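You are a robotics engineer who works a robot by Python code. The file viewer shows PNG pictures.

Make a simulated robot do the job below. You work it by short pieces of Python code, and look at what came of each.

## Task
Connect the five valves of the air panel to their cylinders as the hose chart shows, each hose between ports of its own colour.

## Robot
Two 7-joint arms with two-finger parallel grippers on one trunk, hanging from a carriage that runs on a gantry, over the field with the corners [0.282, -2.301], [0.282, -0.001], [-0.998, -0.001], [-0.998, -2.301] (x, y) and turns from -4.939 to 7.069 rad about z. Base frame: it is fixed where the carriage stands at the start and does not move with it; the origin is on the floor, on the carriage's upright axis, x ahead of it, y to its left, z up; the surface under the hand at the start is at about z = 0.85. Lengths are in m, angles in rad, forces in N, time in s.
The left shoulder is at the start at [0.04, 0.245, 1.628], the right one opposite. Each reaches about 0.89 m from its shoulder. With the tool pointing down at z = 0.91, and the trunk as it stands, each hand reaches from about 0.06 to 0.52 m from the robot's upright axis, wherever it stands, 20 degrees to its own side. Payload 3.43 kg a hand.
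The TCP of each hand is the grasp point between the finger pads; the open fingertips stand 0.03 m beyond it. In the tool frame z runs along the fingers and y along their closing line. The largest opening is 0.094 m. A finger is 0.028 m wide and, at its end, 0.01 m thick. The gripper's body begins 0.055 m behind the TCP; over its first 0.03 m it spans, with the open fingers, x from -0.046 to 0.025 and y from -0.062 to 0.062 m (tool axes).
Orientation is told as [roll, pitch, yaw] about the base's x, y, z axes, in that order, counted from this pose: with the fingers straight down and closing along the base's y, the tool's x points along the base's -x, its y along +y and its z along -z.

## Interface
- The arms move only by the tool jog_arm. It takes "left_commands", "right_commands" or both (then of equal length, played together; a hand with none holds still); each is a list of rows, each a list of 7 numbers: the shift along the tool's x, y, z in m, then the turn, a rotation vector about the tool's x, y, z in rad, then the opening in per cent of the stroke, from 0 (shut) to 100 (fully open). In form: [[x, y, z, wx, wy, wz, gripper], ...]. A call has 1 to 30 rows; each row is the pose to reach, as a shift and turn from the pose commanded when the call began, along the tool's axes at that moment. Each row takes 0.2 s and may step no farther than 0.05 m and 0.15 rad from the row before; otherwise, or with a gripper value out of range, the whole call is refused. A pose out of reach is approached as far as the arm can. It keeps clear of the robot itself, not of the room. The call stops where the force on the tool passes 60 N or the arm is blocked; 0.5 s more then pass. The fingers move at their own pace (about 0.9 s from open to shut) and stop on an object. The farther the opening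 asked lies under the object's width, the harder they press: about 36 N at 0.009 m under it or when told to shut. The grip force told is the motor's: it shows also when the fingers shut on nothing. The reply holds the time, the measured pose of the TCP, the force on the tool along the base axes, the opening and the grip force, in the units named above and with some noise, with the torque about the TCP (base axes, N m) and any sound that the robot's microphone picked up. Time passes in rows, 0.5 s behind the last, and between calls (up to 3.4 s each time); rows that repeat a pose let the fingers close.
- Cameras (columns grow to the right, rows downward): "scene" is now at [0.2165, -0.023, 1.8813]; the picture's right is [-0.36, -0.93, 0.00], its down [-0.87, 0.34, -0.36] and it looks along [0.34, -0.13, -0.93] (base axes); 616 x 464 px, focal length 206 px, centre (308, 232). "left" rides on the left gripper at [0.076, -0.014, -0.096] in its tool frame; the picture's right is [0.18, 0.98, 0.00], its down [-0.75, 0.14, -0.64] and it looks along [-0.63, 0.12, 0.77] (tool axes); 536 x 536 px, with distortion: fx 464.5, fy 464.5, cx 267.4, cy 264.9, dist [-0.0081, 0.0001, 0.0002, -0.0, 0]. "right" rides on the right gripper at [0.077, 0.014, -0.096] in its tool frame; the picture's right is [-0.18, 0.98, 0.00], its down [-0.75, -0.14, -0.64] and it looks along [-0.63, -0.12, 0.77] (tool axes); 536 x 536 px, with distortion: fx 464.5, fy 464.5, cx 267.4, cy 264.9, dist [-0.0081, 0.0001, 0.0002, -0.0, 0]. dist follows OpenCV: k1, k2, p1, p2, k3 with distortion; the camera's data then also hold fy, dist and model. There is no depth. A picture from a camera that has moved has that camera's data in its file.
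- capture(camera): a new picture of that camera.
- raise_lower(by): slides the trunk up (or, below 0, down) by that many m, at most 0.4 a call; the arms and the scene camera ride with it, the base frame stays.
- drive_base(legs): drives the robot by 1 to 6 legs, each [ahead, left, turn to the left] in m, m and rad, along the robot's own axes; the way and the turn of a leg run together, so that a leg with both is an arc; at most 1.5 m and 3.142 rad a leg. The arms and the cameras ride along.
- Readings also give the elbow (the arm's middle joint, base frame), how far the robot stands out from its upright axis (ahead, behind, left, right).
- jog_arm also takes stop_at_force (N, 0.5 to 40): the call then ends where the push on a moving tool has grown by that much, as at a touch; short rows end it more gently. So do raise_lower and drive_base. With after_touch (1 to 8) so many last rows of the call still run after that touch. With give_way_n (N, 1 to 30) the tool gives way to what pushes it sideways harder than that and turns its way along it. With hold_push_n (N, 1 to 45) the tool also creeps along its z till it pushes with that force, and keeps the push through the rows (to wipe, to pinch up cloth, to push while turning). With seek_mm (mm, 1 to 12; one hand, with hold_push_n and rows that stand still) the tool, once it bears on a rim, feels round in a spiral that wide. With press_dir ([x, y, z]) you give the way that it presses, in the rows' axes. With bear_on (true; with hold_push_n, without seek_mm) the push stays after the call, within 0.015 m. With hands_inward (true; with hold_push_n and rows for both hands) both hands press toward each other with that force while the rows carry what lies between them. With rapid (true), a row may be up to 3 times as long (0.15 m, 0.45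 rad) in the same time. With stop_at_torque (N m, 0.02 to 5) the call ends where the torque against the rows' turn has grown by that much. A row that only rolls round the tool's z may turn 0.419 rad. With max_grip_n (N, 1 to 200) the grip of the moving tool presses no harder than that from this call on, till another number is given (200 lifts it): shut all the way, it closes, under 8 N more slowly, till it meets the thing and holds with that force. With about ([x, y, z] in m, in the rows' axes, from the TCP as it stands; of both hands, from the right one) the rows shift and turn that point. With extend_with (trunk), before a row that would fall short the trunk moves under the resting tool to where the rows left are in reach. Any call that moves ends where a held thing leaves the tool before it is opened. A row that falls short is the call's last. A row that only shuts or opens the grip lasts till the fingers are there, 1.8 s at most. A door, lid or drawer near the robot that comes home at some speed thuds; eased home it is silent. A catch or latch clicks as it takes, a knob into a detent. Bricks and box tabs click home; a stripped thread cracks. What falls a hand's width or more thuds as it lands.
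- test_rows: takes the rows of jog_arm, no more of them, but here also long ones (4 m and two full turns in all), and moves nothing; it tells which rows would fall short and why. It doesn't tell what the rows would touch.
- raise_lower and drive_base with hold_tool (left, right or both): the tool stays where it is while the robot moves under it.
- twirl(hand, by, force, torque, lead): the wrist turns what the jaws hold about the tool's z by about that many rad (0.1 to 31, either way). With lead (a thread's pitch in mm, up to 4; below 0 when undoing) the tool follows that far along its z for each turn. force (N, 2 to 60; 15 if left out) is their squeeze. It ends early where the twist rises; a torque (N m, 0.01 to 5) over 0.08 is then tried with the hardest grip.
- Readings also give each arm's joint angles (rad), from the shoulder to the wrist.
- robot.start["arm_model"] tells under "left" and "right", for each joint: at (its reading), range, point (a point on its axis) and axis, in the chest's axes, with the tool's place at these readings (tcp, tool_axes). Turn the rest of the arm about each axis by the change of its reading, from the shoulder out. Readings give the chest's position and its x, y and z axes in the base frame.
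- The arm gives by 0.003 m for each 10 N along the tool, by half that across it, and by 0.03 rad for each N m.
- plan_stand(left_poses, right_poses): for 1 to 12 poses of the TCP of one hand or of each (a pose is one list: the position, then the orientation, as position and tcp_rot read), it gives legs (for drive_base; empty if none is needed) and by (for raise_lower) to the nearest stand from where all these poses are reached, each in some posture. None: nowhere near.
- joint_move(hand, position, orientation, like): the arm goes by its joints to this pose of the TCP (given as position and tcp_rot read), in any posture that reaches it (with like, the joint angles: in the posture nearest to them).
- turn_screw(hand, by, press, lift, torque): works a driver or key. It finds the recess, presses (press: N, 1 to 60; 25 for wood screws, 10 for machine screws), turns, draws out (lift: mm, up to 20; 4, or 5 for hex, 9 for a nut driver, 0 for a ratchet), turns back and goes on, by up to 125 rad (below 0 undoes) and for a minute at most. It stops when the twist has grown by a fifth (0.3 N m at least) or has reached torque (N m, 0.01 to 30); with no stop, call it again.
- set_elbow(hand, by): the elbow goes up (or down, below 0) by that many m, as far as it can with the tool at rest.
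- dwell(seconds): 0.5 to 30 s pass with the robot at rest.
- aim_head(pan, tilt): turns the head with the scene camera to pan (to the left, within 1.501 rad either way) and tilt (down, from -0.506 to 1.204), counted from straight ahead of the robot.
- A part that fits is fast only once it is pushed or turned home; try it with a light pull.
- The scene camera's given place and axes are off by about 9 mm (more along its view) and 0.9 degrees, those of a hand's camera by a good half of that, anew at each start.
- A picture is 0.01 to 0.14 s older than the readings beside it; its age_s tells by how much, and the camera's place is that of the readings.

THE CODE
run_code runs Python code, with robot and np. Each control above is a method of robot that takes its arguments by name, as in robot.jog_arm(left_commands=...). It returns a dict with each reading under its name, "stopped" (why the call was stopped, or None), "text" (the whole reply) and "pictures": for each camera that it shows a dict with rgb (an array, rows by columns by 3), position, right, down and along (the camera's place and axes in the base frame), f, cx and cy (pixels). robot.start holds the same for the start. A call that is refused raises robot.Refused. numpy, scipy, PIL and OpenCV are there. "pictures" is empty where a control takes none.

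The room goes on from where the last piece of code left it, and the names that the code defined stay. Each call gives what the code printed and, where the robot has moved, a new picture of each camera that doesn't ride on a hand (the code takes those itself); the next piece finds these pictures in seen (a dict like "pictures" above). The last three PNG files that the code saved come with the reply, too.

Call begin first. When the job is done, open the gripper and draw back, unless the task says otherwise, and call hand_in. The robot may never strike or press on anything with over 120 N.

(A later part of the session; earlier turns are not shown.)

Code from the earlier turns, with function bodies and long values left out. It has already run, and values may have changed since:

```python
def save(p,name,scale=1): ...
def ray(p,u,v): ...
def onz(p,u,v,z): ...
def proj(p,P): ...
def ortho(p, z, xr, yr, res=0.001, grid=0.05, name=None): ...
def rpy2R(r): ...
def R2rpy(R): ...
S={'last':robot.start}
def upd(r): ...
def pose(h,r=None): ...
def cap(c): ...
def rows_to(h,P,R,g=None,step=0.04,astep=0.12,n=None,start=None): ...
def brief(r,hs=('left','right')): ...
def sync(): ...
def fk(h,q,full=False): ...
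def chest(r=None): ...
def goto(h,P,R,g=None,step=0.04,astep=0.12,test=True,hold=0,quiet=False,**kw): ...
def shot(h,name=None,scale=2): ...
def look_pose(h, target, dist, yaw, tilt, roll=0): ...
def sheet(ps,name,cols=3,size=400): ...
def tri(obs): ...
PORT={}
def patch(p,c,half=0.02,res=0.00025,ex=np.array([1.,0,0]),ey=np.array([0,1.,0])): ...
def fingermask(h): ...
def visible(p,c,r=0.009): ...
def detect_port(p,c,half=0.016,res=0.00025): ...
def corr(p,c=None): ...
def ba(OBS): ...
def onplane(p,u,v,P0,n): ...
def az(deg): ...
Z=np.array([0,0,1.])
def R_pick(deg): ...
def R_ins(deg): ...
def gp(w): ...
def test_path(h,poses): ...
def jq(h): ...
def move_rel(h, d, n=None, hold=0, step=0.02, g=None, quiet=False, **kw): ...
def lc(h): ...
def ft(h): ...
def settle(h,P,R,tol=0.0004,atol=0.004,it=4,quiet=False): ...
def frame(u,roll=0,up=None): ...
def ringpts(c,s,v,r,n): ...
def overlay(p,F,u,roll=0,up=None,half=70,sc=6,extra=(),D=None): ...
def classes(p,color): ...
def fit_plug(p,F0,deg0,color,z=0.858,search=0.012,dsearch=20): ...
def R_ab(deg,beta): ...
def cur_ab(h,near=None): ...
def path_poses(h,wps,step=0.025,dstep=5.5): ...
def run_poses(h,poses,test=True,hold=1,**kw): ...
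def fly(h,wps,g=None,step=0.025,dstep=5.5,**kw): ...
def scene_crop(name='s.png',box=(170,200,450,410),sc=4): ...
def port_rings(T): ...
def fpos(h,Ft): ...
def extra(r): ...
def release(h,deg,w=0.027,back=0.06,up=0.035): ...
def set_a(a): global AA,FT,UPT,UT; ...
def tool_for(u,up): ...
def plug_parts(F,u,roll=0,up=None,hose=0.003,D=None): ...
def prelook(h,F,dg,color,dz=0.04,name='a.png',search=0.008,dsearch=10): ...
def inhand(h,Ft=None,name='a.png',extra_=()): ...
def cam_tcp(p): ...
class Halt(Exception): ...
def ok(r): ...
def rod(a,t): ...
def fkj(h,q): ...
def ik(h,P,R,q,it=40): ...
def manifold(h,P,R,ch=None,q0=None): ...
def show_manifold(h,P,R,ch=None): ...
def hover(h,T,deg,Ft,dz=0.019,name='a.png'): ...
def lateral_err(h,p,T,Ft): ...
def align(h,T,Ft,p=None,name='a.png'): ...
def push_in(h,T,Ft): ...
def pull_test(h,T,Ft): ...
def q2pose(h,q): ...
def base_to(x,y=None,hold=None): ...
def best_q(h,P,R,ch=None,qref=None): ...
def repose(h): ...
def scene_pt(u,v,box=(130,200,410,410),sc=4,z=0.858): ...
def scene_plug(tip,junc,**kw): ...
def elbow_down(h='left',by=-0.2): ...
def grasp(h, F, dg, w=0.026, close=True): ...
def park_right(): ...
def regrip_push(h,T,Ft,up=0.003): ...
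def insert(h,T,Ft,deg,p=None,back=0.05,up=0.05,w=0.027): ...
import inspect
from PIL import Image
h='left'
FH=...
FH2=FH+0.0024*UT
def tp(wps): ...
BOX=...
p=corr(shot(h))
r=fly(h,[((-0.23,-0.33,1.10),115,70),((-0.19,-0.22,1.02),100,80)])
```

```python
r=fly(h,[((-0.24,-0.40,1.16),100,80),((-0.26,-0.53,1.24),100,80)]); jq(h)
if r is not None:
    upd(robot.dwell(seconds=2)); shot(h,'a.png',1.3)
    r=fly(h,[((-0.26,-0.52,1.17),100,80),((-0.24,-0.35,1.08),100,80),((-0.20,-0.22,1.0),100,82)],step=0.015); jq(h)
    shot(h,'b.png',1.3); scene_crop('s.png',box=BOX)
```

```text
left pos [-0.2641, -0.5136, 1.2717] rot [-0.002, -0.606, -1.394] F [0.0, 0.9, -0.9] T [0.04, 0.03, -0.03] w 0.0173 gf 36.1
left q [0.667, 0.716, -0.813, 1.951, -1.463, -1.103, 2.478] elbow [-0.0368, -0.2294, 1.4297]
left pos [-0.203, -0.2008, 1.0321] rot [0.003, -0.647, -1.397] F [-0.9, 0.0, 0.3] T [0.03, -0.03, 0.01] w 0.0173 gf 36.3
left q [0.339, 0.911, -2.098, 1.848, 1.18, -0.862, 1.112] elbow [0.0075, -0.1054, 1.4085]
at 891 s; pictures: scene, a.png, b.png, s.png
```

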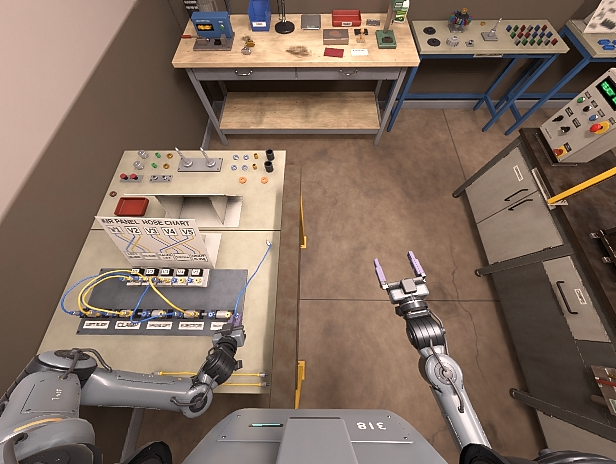

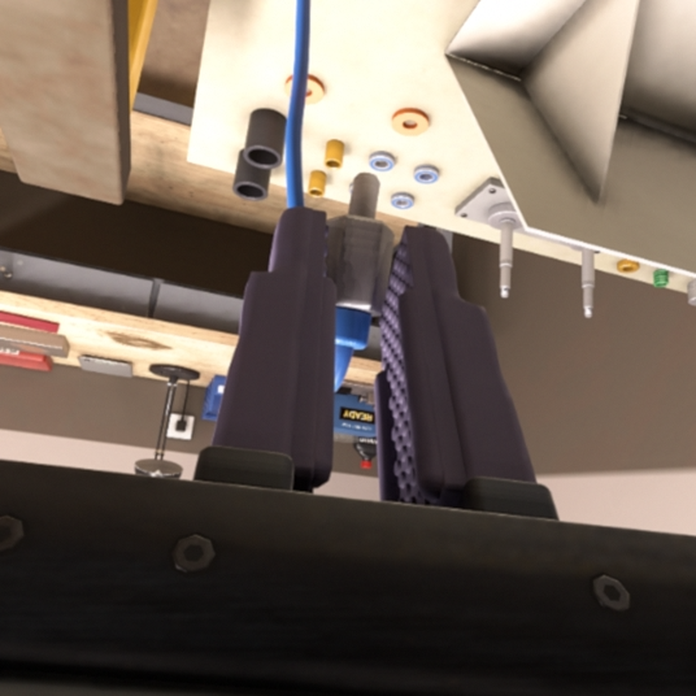

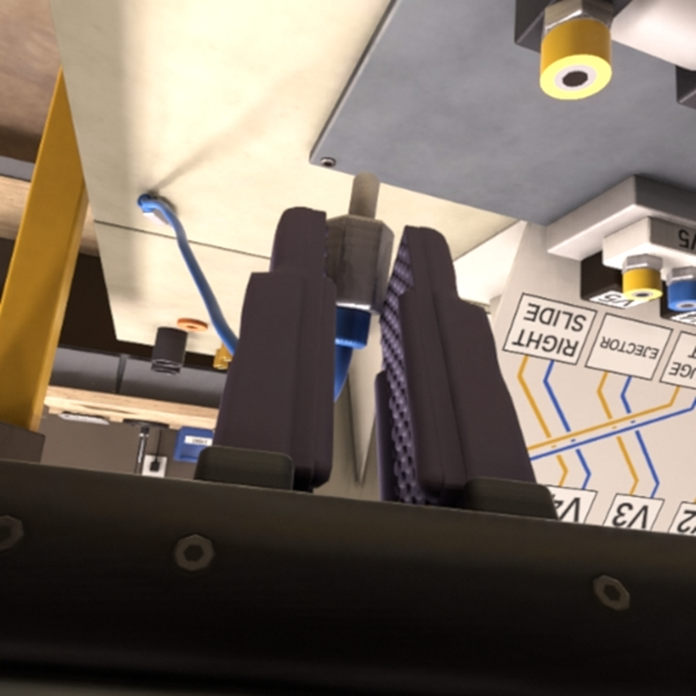

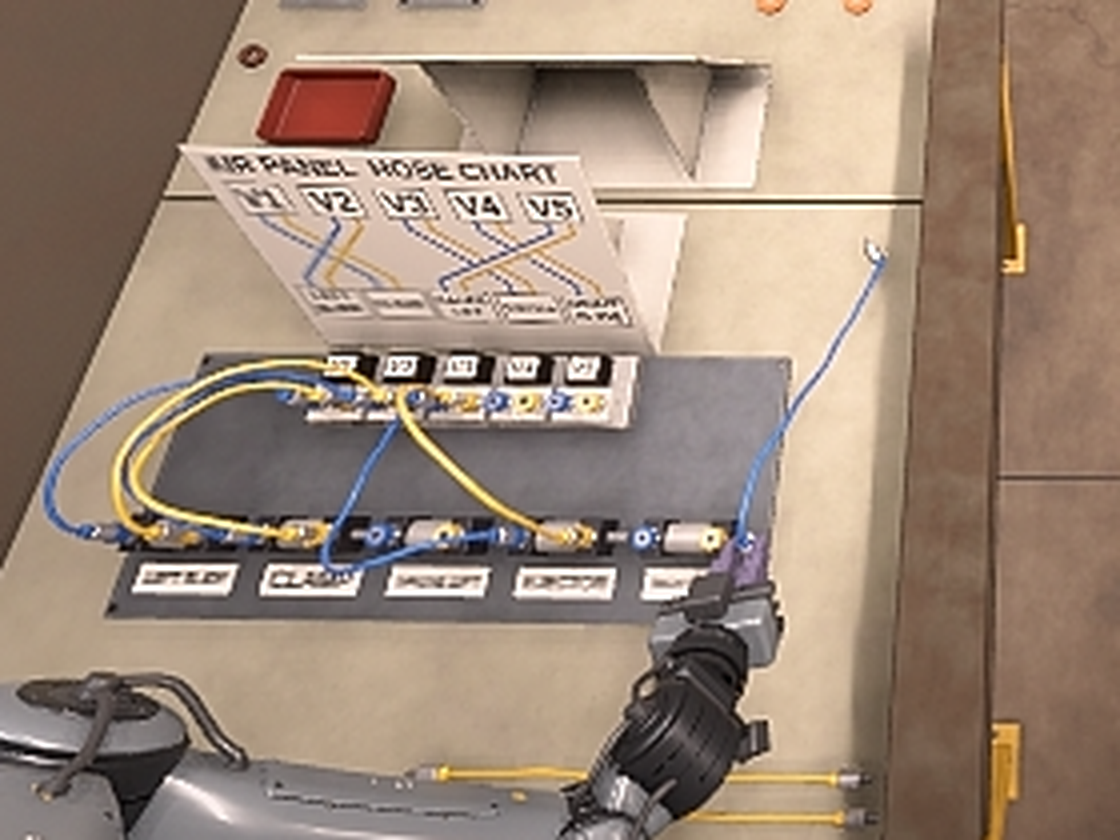

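```python
T=PORT['C5b']
r=fly(h,[((-0.10,-0.21,0.985),100,88),((-0.04,-0.20,0.975),100,90),(T+0.04*Z,100,90)],step=0.015); jq(h)
if r is not None:
    p=hover(h,T,100,FH2)
    scene_crop('s.png',box=BOX)
```

```text
left pos [-0.0564, -0.2029, 0.9946] rot [0.001, -0.786, -1.4] F [0.7, -0.2, -0.9] T [-0.01, 0.02, -0.01] w 0.0173 gf 36.3
left q [0.237, 1.042, -2.026, 1.506, 1.07, -0.529, 1.44] elbow [0.034, -0.0799, 1.4363]
settle 0 [-0.1  0.1  0.3] [-0.002 -0.002 -0.001]
at 896 s; pictures: scene, a.png, s.png
```

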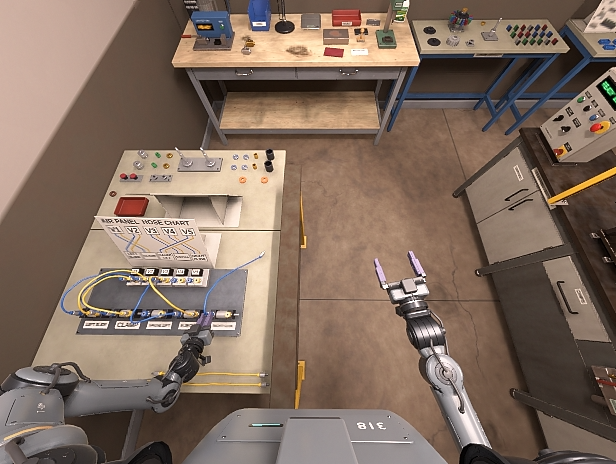

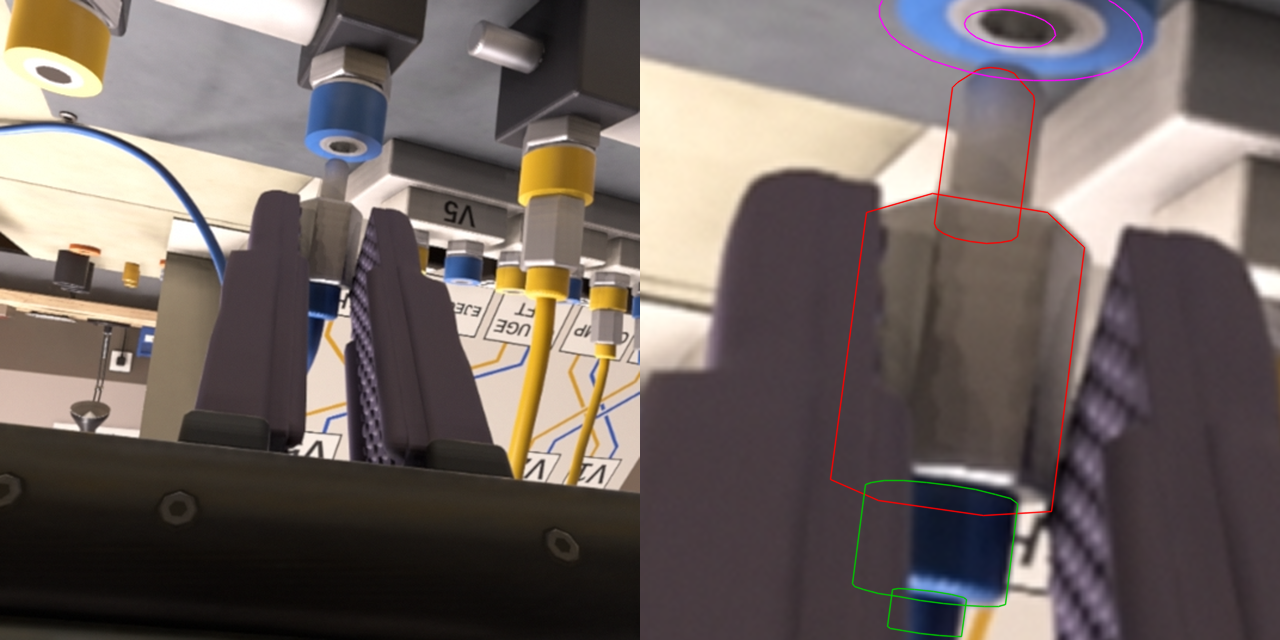

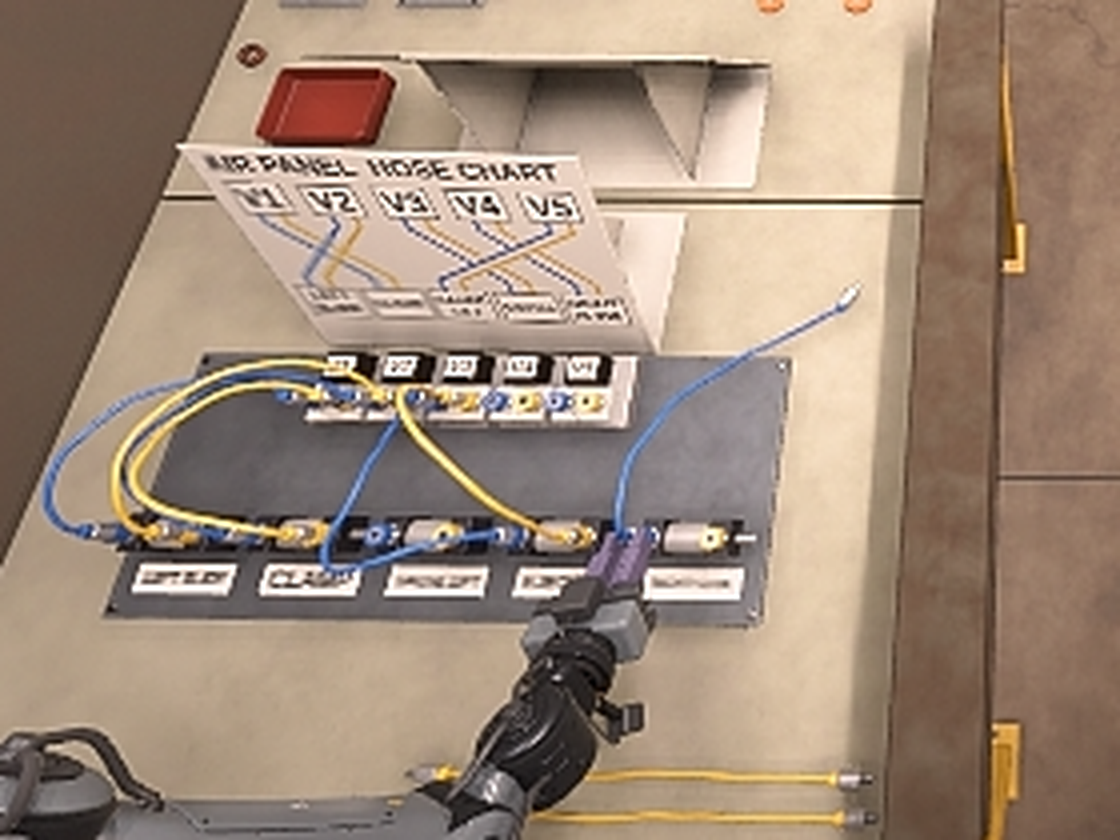

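```python
FH3=FH2+np.array([0,0.0005,0])
insert(h,T,FH3,100,None,back=0.05,up=0.05)
scene_crop('s.png',box=BOX)
```

```text
lat vis 1.4 (score 85, px off [ 3.9 -0.9]) pic 0.1 tcp -0.5 | depth pic -1.4 tcp 0.0 | z 19.4
lat vis 0.2 (score 88, px off [-0.3  3.4]) pic 0.2 tcp -0.3 | depth pic 1.2 tcp 0.4 | z 17.9
first stop [-0.2 -0.3  8. ] [0.6, -0.5, -3.0]
   [-0.3 -0.3  8. ] [0.0, 0.2, 0.1] [0.01, -0.03, -0.01]
   [-0.2 -0.2  8. ] [-1.3, 1.1, 4.2] [-0.05, 0.02, -0.09]
   [-0.3 -0.3  8. ] [-1.3, 1.0, 5.4] [-0.12, -0.01, -0.01]
   [-0.   1.3  7.5] [-2.0, 0.1, 11.2] [-0.2, 0.03, -0.04]
   [0.1 1.2 7.3] [-2.6, 1.8, 11.5] [-0.23, -0.01, -0.04]
   [ 1.5 -1.6  6.2] [-2.1, 1.8, 15.6] [-0.34, -0.04, 0.01]
   [ 1.5 -1.6  6. ] [-2.9, 1.3, 17.8] [-0.4, 0.01, -0.05]
   [ 0.8 -2.6  3.5] [-2.2, 1.7, 18.4] [-0.42, 0.01, -0.07]
   [ 1.1 -1.7  2.7] [-2.2, 0.5, 17.1] [-0.46, 0.01, -0.07]
   [ 2.1 -0.7  2.2] [-3.2, 1.5, 18.3] [-0.43, 0.01, -0.05]
   [ 0.6 -1.1  1.5] [-2.5, 1.5, 19.9] [-0.48, 0.02, -0.04]
   [ 0.7 -2.2  0.2] [-3.2, 2.1, 21.4] [-0.48, 0.02, -0.07]
   [ 1.5 -2.6 -1.2] [-4.3, 1.8, 22.4] [-0.48, -0.01, -0.09]
   [ 1.4 -2.6 -1.2] [-4.5, 3.5, 28.3] [-0.53, -0.06, -0.07]
snap False
held False
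Traceback (most recent call last):
  File "code118", line 2, in <module>
    insert(h,T,FH3,100,None,back=0.05,up=0.05)
    ~~~~~~^^^^^^^^^^^^^^^^^^^^^^^^^^^^^^^^^^^^
  File "code86", line 9, in insert
    if not held: raise Halt('not seated')
                 ^^^^^^^^^^^^^^^^^^^^^^^^
Halt: not seated
at 910 s; pictures: scene, a.png
```

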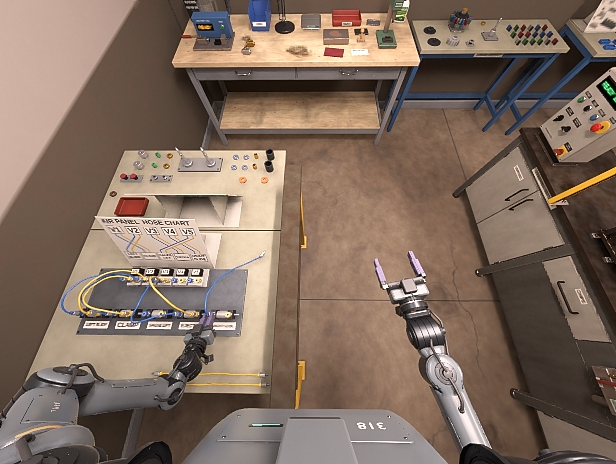

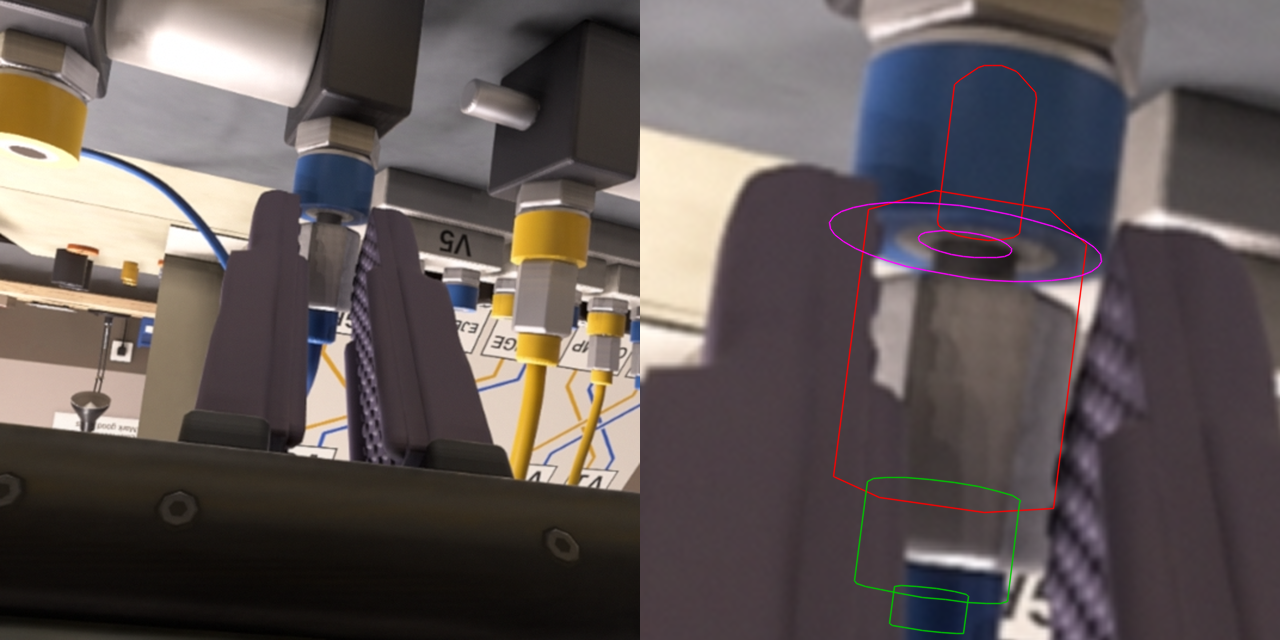

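```python
sn=regrip_push(h,T,FH,up=0.002); print('snap',sn)
inhand(h,FH,'a.png',port_rings(T))
```

```text
left pos [-0.059, -0.2052, 0.9545] rot [0.0, -0.795, -1.398] F [-0.5, -0.4, 1.8] T [-0.2, 0.01, -0.03] w 0.0172 gf 36.0
left pos [-0.0592, -0.2036, 0.9553] rot [0.003, -0.785, -1.401] F [-0.2, -0.8, 0.6] T [0.0, -0.01, 0.0] w 0.0165 gf 35.6
   [ 0.6 -0.6  1.6] [0.4, -0.2, 3.8] [-0.07, 0.0, -0.01]
   [ 0.8 -0.7  1.6] [-0.5, 2.9, 9.8] [-0.2, -0.01, -0.03]
   [ 0.8 -0.6  1.2] [-1.0, 3.9, 12.2] [-0.22, 0.0, -0.01]
  > heard: snap
   [ 0.7  0.6 -0.2] [-1.6, 3.7, 11.7] [-0.22, -0.01, -0.04]
   [-0.1  0.1 -1.8] [-1.8, 2.8, 13.3] [-0.26, -0.04, -0.06]
   [-0.2  0.1 -1.9] [-3.0, 3.7, 17.3] [-0.3, -0.02, -0.03]
snap True
at 919 s; pictures: scene, a.png
```

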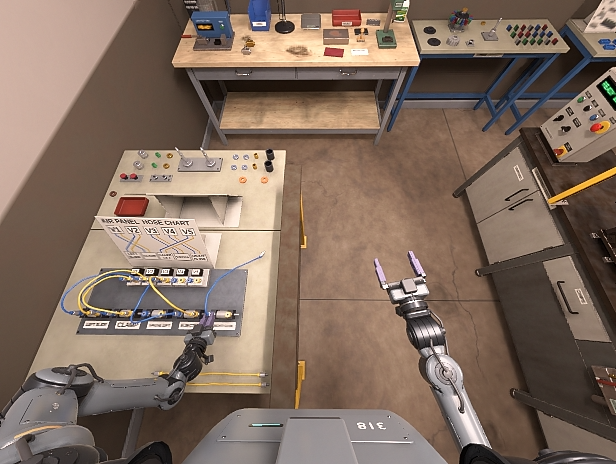

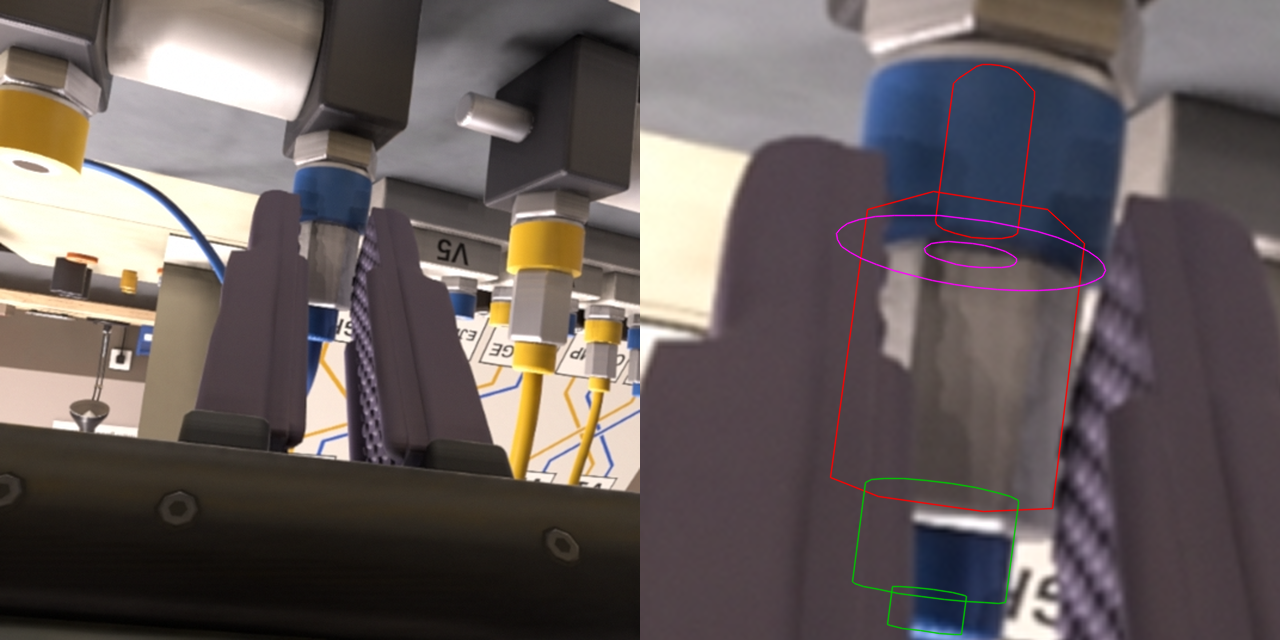

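```python
held=pull_test(h,T,FH); print(held)
if held:
    ok(release(h,100,back=0.05,up=0.05)); shot(h,'b.png',1.3)
    scene_crop('s.png',box=BOX)
    Fb,db=scene_plug((861,285),(841,308),box=BOX)
```

```text
pull -8.0 [-1.1 -0.3 -0.5]
eased [1.5, 1.8, -0.3]
True
left pos [-0.0681, -0.1542, 1.0026] rot [-0.001, -0.79, -1.395] F [-0.3, 0.9, -0.1] T [-0.03, 0.01, 0.03] w 0.0266 gf 0.0
scene plug [-0.247 -0.521  0.858] -127
at 927 s; pictures: scene, b.png, s.png
```

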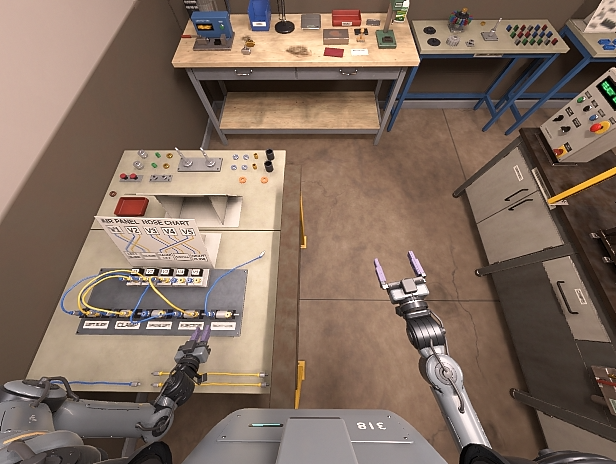

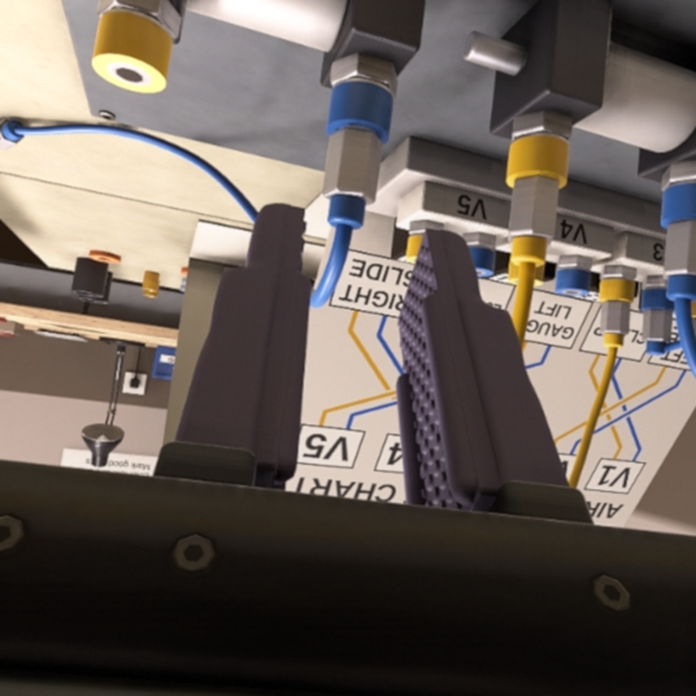

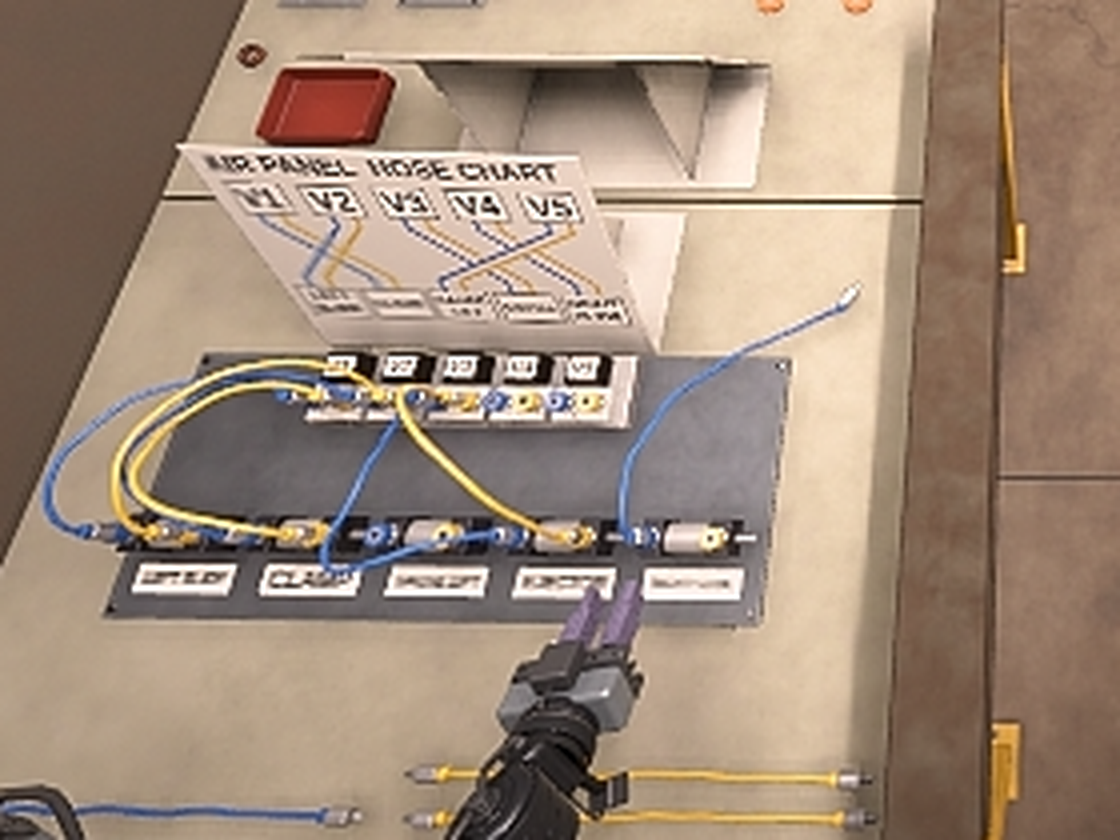

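```python
r=fly(h,[((-0.15,-0.17,1.07),105,80)],g=40); elbow_down()
wp=[((-0.24,-0.33,1.08),150,45),((-0.25,-0.48,1.0),215,15),((Fb[0],Fb[1],0.92),233,0)]
tp(wp)
r=fly(h,wp); jq(h)
if r is not None:
    F,dg=prelook(h,Fb,233,'b',dz=0.05,search=0.012,dsearch=20)
```

```text
left pos [-0.1554, -0.1526, 1.1036] rot [0.003, -0.607, -1.309] F [0.1, 1.1, 0.4] T [0.0, 0.04, 0.01] w 0.0376 gf 0.0
left q [0.298, 1.115, -2.171, 2.124, 1.386, -0.803, 0.963] elbow [0.0486, -0.0771, 1.4592]
30 left hand would fall short: row 19, 20, 21, 22, 23, 24, 25, 26, 27, 28, 29, 30 (row 19: the arm would meet the robot's body; short by 0.006 m and 0.052 rad; another posture of the arm reaches the last pose; with extend_with the robot looks for a place from whi
TEST: left hand would fall short: row 19, 20, 21, 22, 23, 24, 25, 26, 27, 28, 29, 30 (row 19: the arm would meet the robot's body; short by 0.006 m and 0.052 rad; another posture of the arm reaches the last pose; with extend_with the robot looks for a place from which the rows are in reach) 30
left q [0.298, 1.115, -2.171, 2.124, 1.386, -0.803, 0.963] elbow [0.0486, -0.0771, 1.4592]
at 929 s; pictures: scene
```

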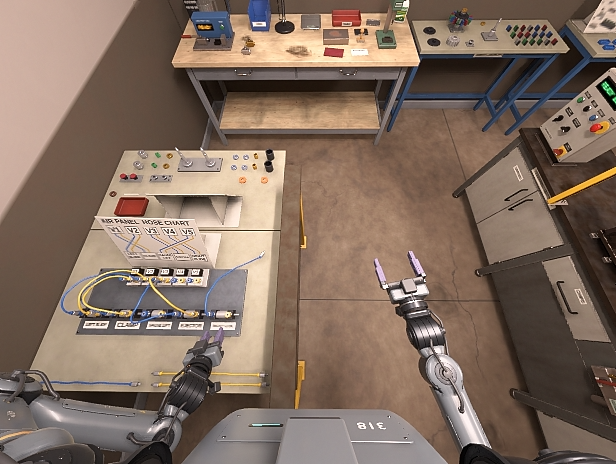

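```python
r=fly(h,[((-0.22,-0.33,1.09),130,50)]); jq(h); elbow_down()
tp([((-0.25,-0.48,1.0),215,15),((Fb[0],Fb[1],0.92),233,0),((Fb[0],Fb[1],0.858),233,0)])
tp([((-0.25,-0.50,1.0),170,20),((Fb[0],Fb[1],0.92),222,0),((Fb[0],Fb[1],0.858),222,0)])
```

```text
left pos [-0.2194, -0.3292, 1.1274] rot [-0.002, -0.089, -0.874] F [-0.3, 0.9, 0.3] T [0.0, 0.01, 0.01] w 0.0376 gf 0.1
left q [0.361, 0.878, -0.873, 1.957, -1.447, -0.829, 3.014] elbow [0.0002, -0.1444, 1.4203]
left q [0.361, 0.878, -0.873, 1.957, -1.447, -0.829, 3.014] elbow [0.0002, -0.1444, 1.4203]
25 left hand would fall short: row 1, 2, 3, 4, 5, 6, 7, 8, 9, 10, 11, 25 (row 1: joint 5, 7 at its end (1 is at the shoulder); short by 0.01 m and 0.087 rad; the last pose is in reach with the trunk moved by -0.1 m; with extend_with the robot looks for a place fr
24 left hand would fall short: row 23, 24 (row 23: joint 7 at its end (1 is at the shoulder); short by 0.021 m and 0.0 rad; the last pose is in reach with the trunk moved by -0.1 m; with extend_with the robot looks for a place from which the rows are in reach)
at 933 s; pictures: scene
```

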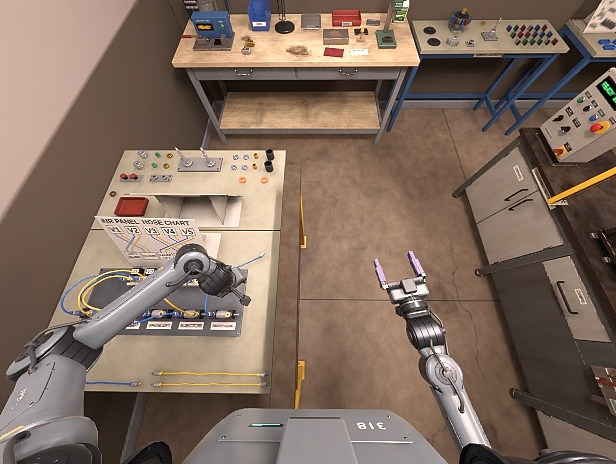

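```python
P,R=pose(h)
try:
    show_manifold(h,P,R)
except Exception as e: print(e)
```

```text
    [-0.14 -0.3   0.53  1.96 -1.43 -1.76  1.53] 0.04 [-0.33 -0.03  1.3 ]
    [-0.27 -0.16  0.33  2.02 -0.97 -1.68  1.29] 0.24 [-0.29  0.01  1.3 ]
    [-0.34 -0.05  0.16  2.06 -0.49 -1.64  1.  ] 0.35 [-0.26  0.04  1.3 ]
    [-0.37  0.06  0.    2.07 -0.   -1.63  0.71] 0.38 [-0.22  0.05  1.3 ]
    [-0.33  0.19 -0.2   2.05  0.6  -1.65  0.35] 0.36 [-0.19  0.03  1.3 ]
    [-0.24  0.31 -0.38  2.01  1.08 -1.69  0.07] 0.32 [-0.15  0.    1.3 ]
at 933 s; pictures: none, as the robot has not moved
```

```python
r=fly(h,[((-0.25,-0.50,1.0),170,20)]); jq(h); elbow_down()
P,R=pose(h); show_manifold(h,P,R)
tp([((Fb[0],Fb[1],0.92),233,0),((Fb[0],Fb[1],0.858),233,0)])
```

```text
left pos [-0.2314, -0.5032, 1.0324] rot [0.001, 0.434, -0.171] F [0.9, -0.7, 0.3] T [0.01, 0.01, -0.01] w 0.0376 gf 0.0
left q [0.702, 0.422, -0.735, 0.613, -1.237, -0.283, 2.714] elbow [-0.1237, -0.2681, 1.4013]
left q [0.41, -0.08, 0.628, 0.939, -0.63, -1.52, 1.492] elbow [-0.2512, -0.2034, 1.3279]
    [ 1.27  0.47 -2.49  1.02 -0.2   0.56 -2.39] 0.07 [-0.11 -0.33  1.51]
    [ 1.15  0.54 -2.14  0.97 -0.54  0.49 -2.69] 0.31 [-0.09 -0.32  1.49]
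    [ 1.01  0.55 -1.75  0.87 -0.83  0.36 -2.97] 0.03 [-0.09 -0.3   1.46]
    [ 0.75  0.46 -0.93  0.65 -1.2  -0.13  2.81] 0.19 [-0.12 -0.27  1.41]
    [ 0.66  0.38 -0.51  0.58 -1.27 -0.46  2.61] 0.2 [-0.13 -0.26  1.39]
    [ 0.58  0.29 -0.09  0.58 -1.27 -0.82  2.41] 0.2 [-0.15 -0.25  1.37]
    [ 0.5   0.17  0.29  0.65 -1.19 -1.16  2.17] 0.27 [-0.18 -0.23  1.35]
    [ 0.45  0.02  0.56  0.81 -0.96 -1.42  1.84] 0.42 [-0.22 -0.22  1.33]
    [ 0.41 -0.09  0.63  0.95 -0.58 -1.53  1.45] 0.31 [-0.26 -0.2   1.33]
    [ 0.4  -0.15  0.6   1.02 -0.14 -1.56  1.05] 0.25 [-0.28 -0.2   1.33]
    [ 0.42 -0.17  0.56  1.01  0.31 -1.55  0.66] 0.23 [-0.29 -0.21  1.33]
    [ 0.53 -0.18  0.6   0.87  0.83 -1.48  0.17] 0.22 [-0.29 -0.24  1.35]
    [ 0.68 -0.19  0.81  0.71  1.12 -1.28 -0.19] 0.22 [-0.28 -0.28  1.38]
    [ 0.84 -0.17  1.17  0.6   1.25 -0.96 -0.46] 0.22 [-0.27 -0.31  1.41]
    [ 0.96 -0.13  1.58  0.57  1.28 -0.6  -0.67] 0.19 [-0.25 -0.32  1.43]
    [ 1.06 -0.08  1.99  0.62  1.23 -0.25 -0.87] 0.23 [-0.24 -0.34  1.45]
    [ 1.17 -0.02  2.39  0.72  1.11  0.07 -1.11] 0.18 [-0.23 -0.35  1.48]
    [ 1.24  0.5  -2.38  1.01 -0.32  0.54 -2.49] 0.19 [-0.1  -0.33  1.51]
15 left hand would fall short: row 15 (row 15: the arm is stretched; short by 0.008 m and 0.0 rad; the last pose is in reach with the trunk moved by -0.1 m; with extend_with the robot looks for a place from which the rows are in reach)
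at 938 s; pictures: scene
```

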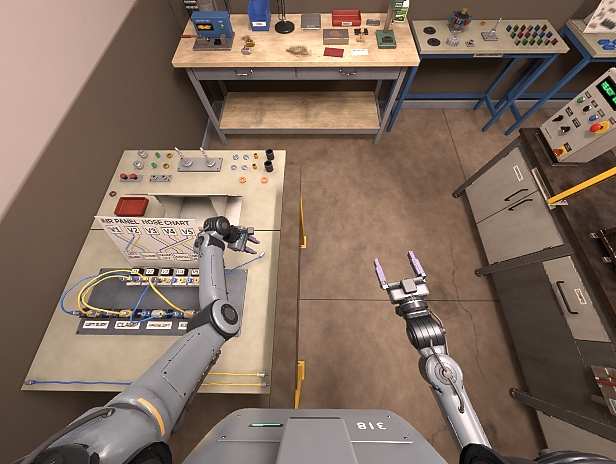

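```python
r=fly(h,[((Fb[0],Fb[1],1.0),233,0)],g=60); jq(h)
r=ok(upd(robot.raise_lower(by=-0.06))); brief(r,(h,)); jq(h)
tp([((Fb[0],Fb[1],0.858),233,0)])
F,dg=prelook(h,Fb,233,'b',dz=0.05,search=0.012,dsearch=20)
```

```text
left pos [-0.2297, -0.498, 1.0244] rot [-0.003, 0.783, 0.92] F [0.3, -0.2, 0.4] T [0.02, -0.03, 0.02] w 0.0567 gf 0.1
left q [0.124, -0.173, 0.742, 1.208, -0.885, -0.815, 2.505] elbow [-0.2793, -0.11, 1.2983]
left pos [-0.2301, -0.4969, 0.9646] rot [-0.003, 0.783, 0.92] F [-0.9, -0.7, -0.5] T [0.0, -0.03, 0.02] w 0.0567 gf 0.0
left q [0.117, -0.166, 0.728, 1.215, -0.888, -0.81, 2.522] elbow [-0.2803, -0.1088, 1.2359]
4 every row is in reach
left pos [-0.2287, -0.4996, 0.9341] rot [-0.004, 0.783, 0.92] F [0.0, 0.0, -0.2] T [0.0, 0.01, 0.03] w 0.0608 gf 0.3
fit [-0.2442 -0.521   0.858 ] 236.3 -6.5
left q [0.143, -0.124, 0.714, 1.066, -0.819, -0.728, 2.433] elbow [-0.2647, -0.117, 1.2354]
at 945 s; pictures: scene, a.png
```

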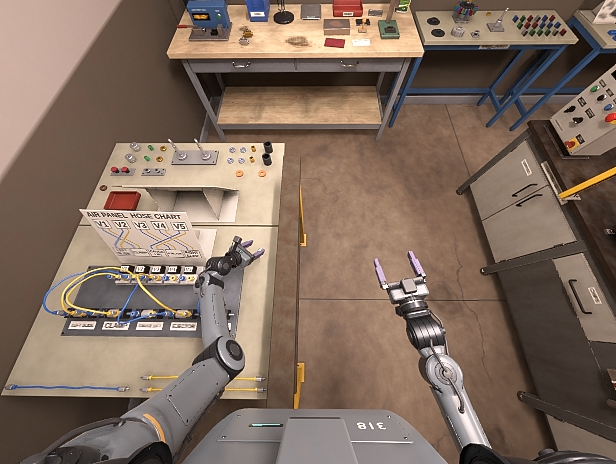

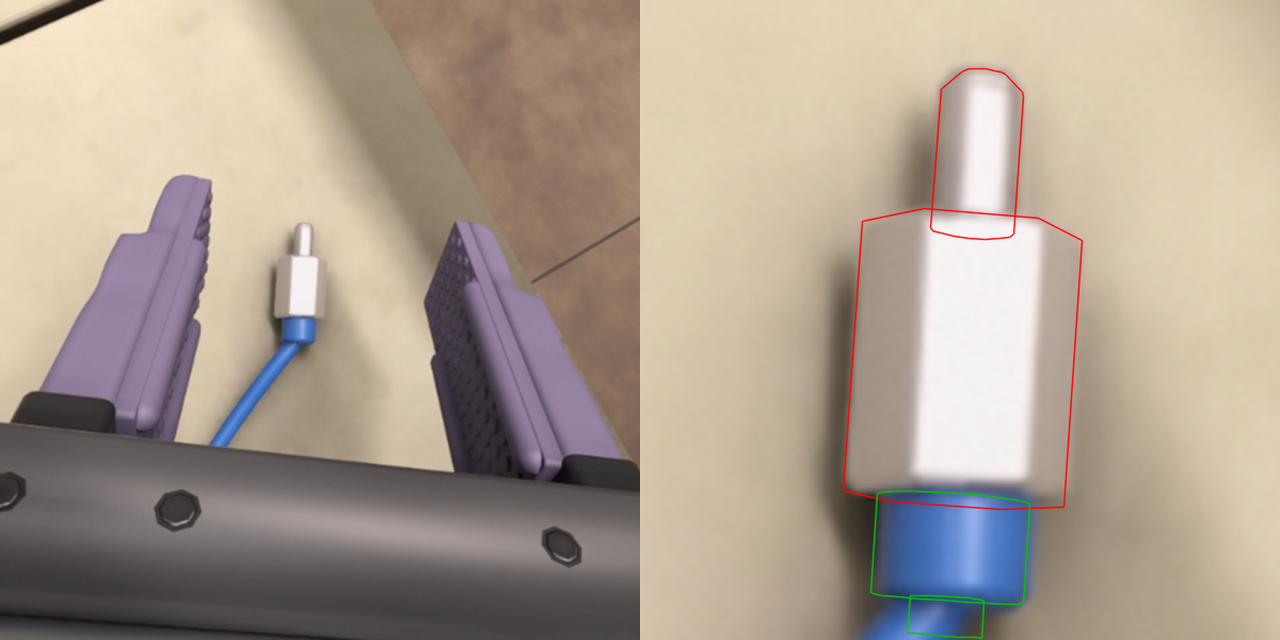

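```python
r=grasp(h,F,dg,0.028)
if r is not None:
    r=fly(h,[((F[0]+0.01,F[1]+0.015,0.89),dg,0),((-0.19,-0.47,0.96),220,25)]); jq(h)
    r=ok(upd(robot.raise_lower(by=0.06))); brief(r,(h,))
    inhand(h,FH,'a.png')
    scene_crop('s.png',box=BOX)
```

```text
lc [-0.2339 -0.5057  0.8507] err [-0.2  0.9 -0.5] None
left pos [-0.2271, -0.4964, 0.8816] rot [-0.001, 0.784, 0.983] F [-0.8, 0.2, -0.2] T [0.0, -0.02, 0.0] w 0.0168 gf 35.7
left pos [-0.1772, -0.4597, 0.9939] rot [-0.001, 0.35, 0.699] F [-0.5, 0.3, -0.6] T [-0.02, -0.03, -0.01] w 0.0168 gf 36.0
left q [0.122, -0.093, 0.623, 1.396, -0.927, -1.314, 2.56] elbow [-0.2559, -0.1128, 1.2374]
left pos [-0.178, -0.4593, 1.0517] rot [-0.001, 0.352, 0.699] F [0.3, 0.9, 0.6] T [0.04, -0.02, 0.03] w 0.0168 gf 35.6
at 954 s; pictures: scene, a.png, s.png
```

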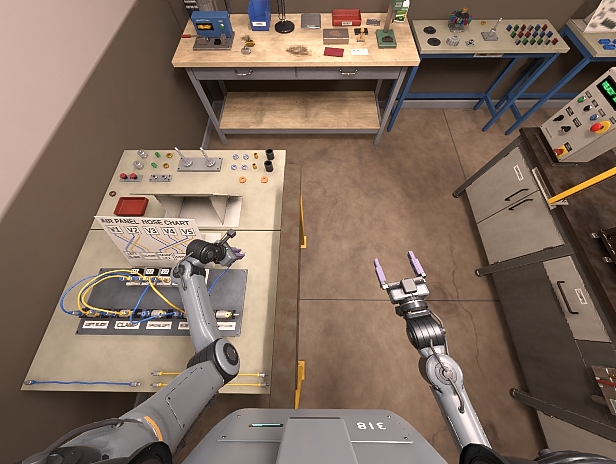

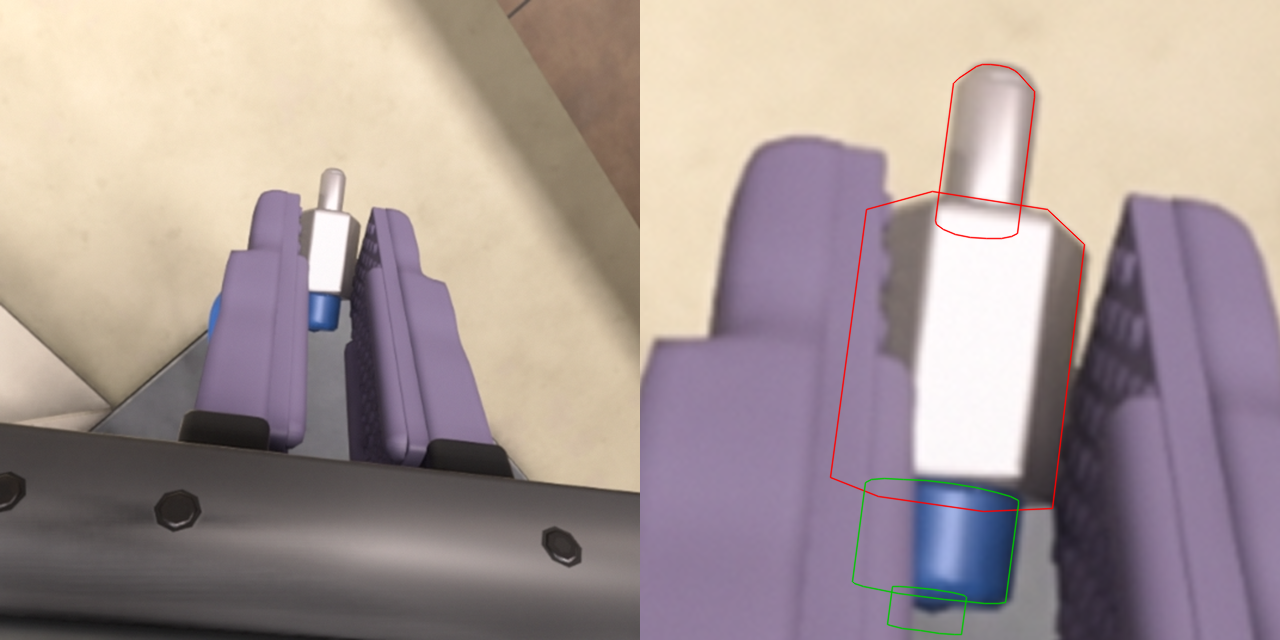

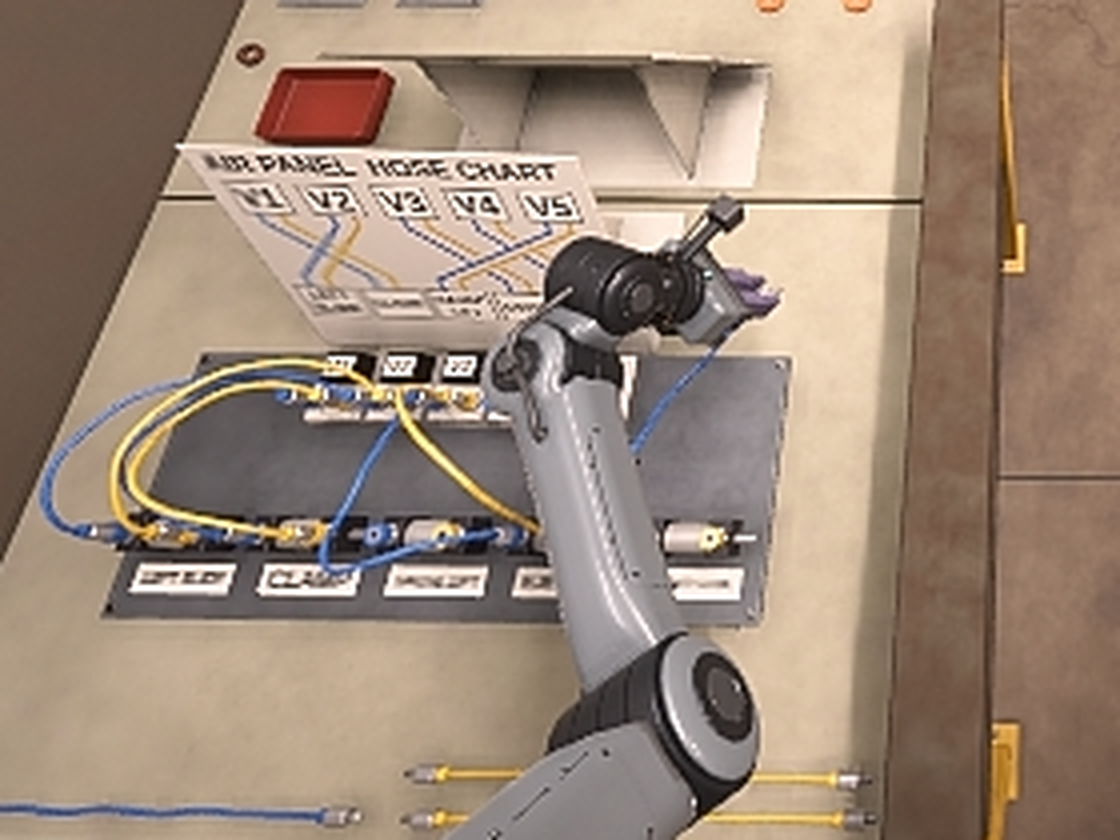

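```python
r=fly(h,[((-0.19,-0.50,0.95),210,55),((-0.17,-0.49,0.94),198,85)],stop_at_force=8); jq(h)
shot(h,'a.png',1.3)
if r is not None:
    r=fly(h,[((-0.10,-0.41,0.96),195,88)],stop_at_force=8); jq(h)
    shot(h,'b.png',1.3); scene_crop('s.png',box=BOX)
```

```text
TEST: left hand would fall short: row 12 (row 12: the arm is stretched; short by 0.003 m and 0.052 rad; the last pose is in reach with the trunk moved by -0.1 m; with extend_with the robot looks for a place from which the rows are in reach) 12
left q [0.12, -0.082, 0.609, 1.389, -0.939, -1.302, 2.583] elbow [-0.2523, -0.1124, 1.296]
at 954 s; pictures: scene, a.png
```

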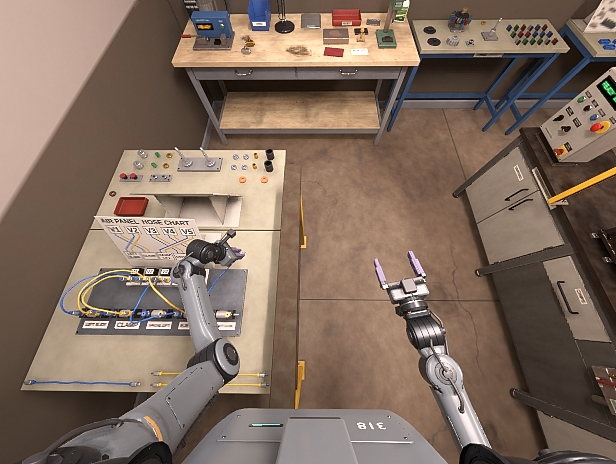

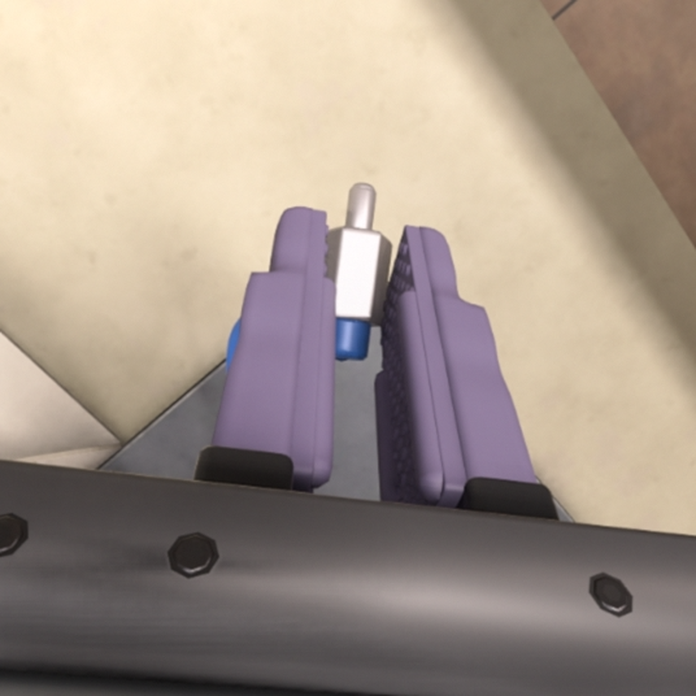

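```python
r=fly(h,[((-0.18,-0.50,0.95),208,45),((-0.13,-0.47,0.95),195,75)],stop_at_force=8); jq(h)
shot(h,'a.png',1.3)
if r is not None:
    r=fly(h,[((-0.09,-0.41,0.965),195,88)],stop_at_force=8); jq(h)
    shot(h,'b.png',1.3); scene_crop('s.png',box=BOX)
```

```text
left pos [-0.1444, -0.4748, 0.9844] rot [0.001, -0.522, 0.265] F [-0.6, 0.2, 0.2] T [-0.01, 0.0, 0.02] w 0.0168 gf 35.7
left q [0.41, 0.288, -0.579, 0.864, -0.272, -1.412, 2.48] elbow [-0.1613, -0.2004, 1.3358]
left pos [-0.1139, -0.4161, 0.9952] rot [-0.002, -0.744, 0.263] F [0.0, 0.5, -0.3] T [0.01, 0.03, -0.03] w 0.0168 gf 35.8
left q [0.309, 0.403, -0.728, 1.047, -0.204, -1.595, 2.55] elbow [-0.127, -0.1649, 1.3287]
at 962 s; pictures: scene, a.png, b.png, s.png
```

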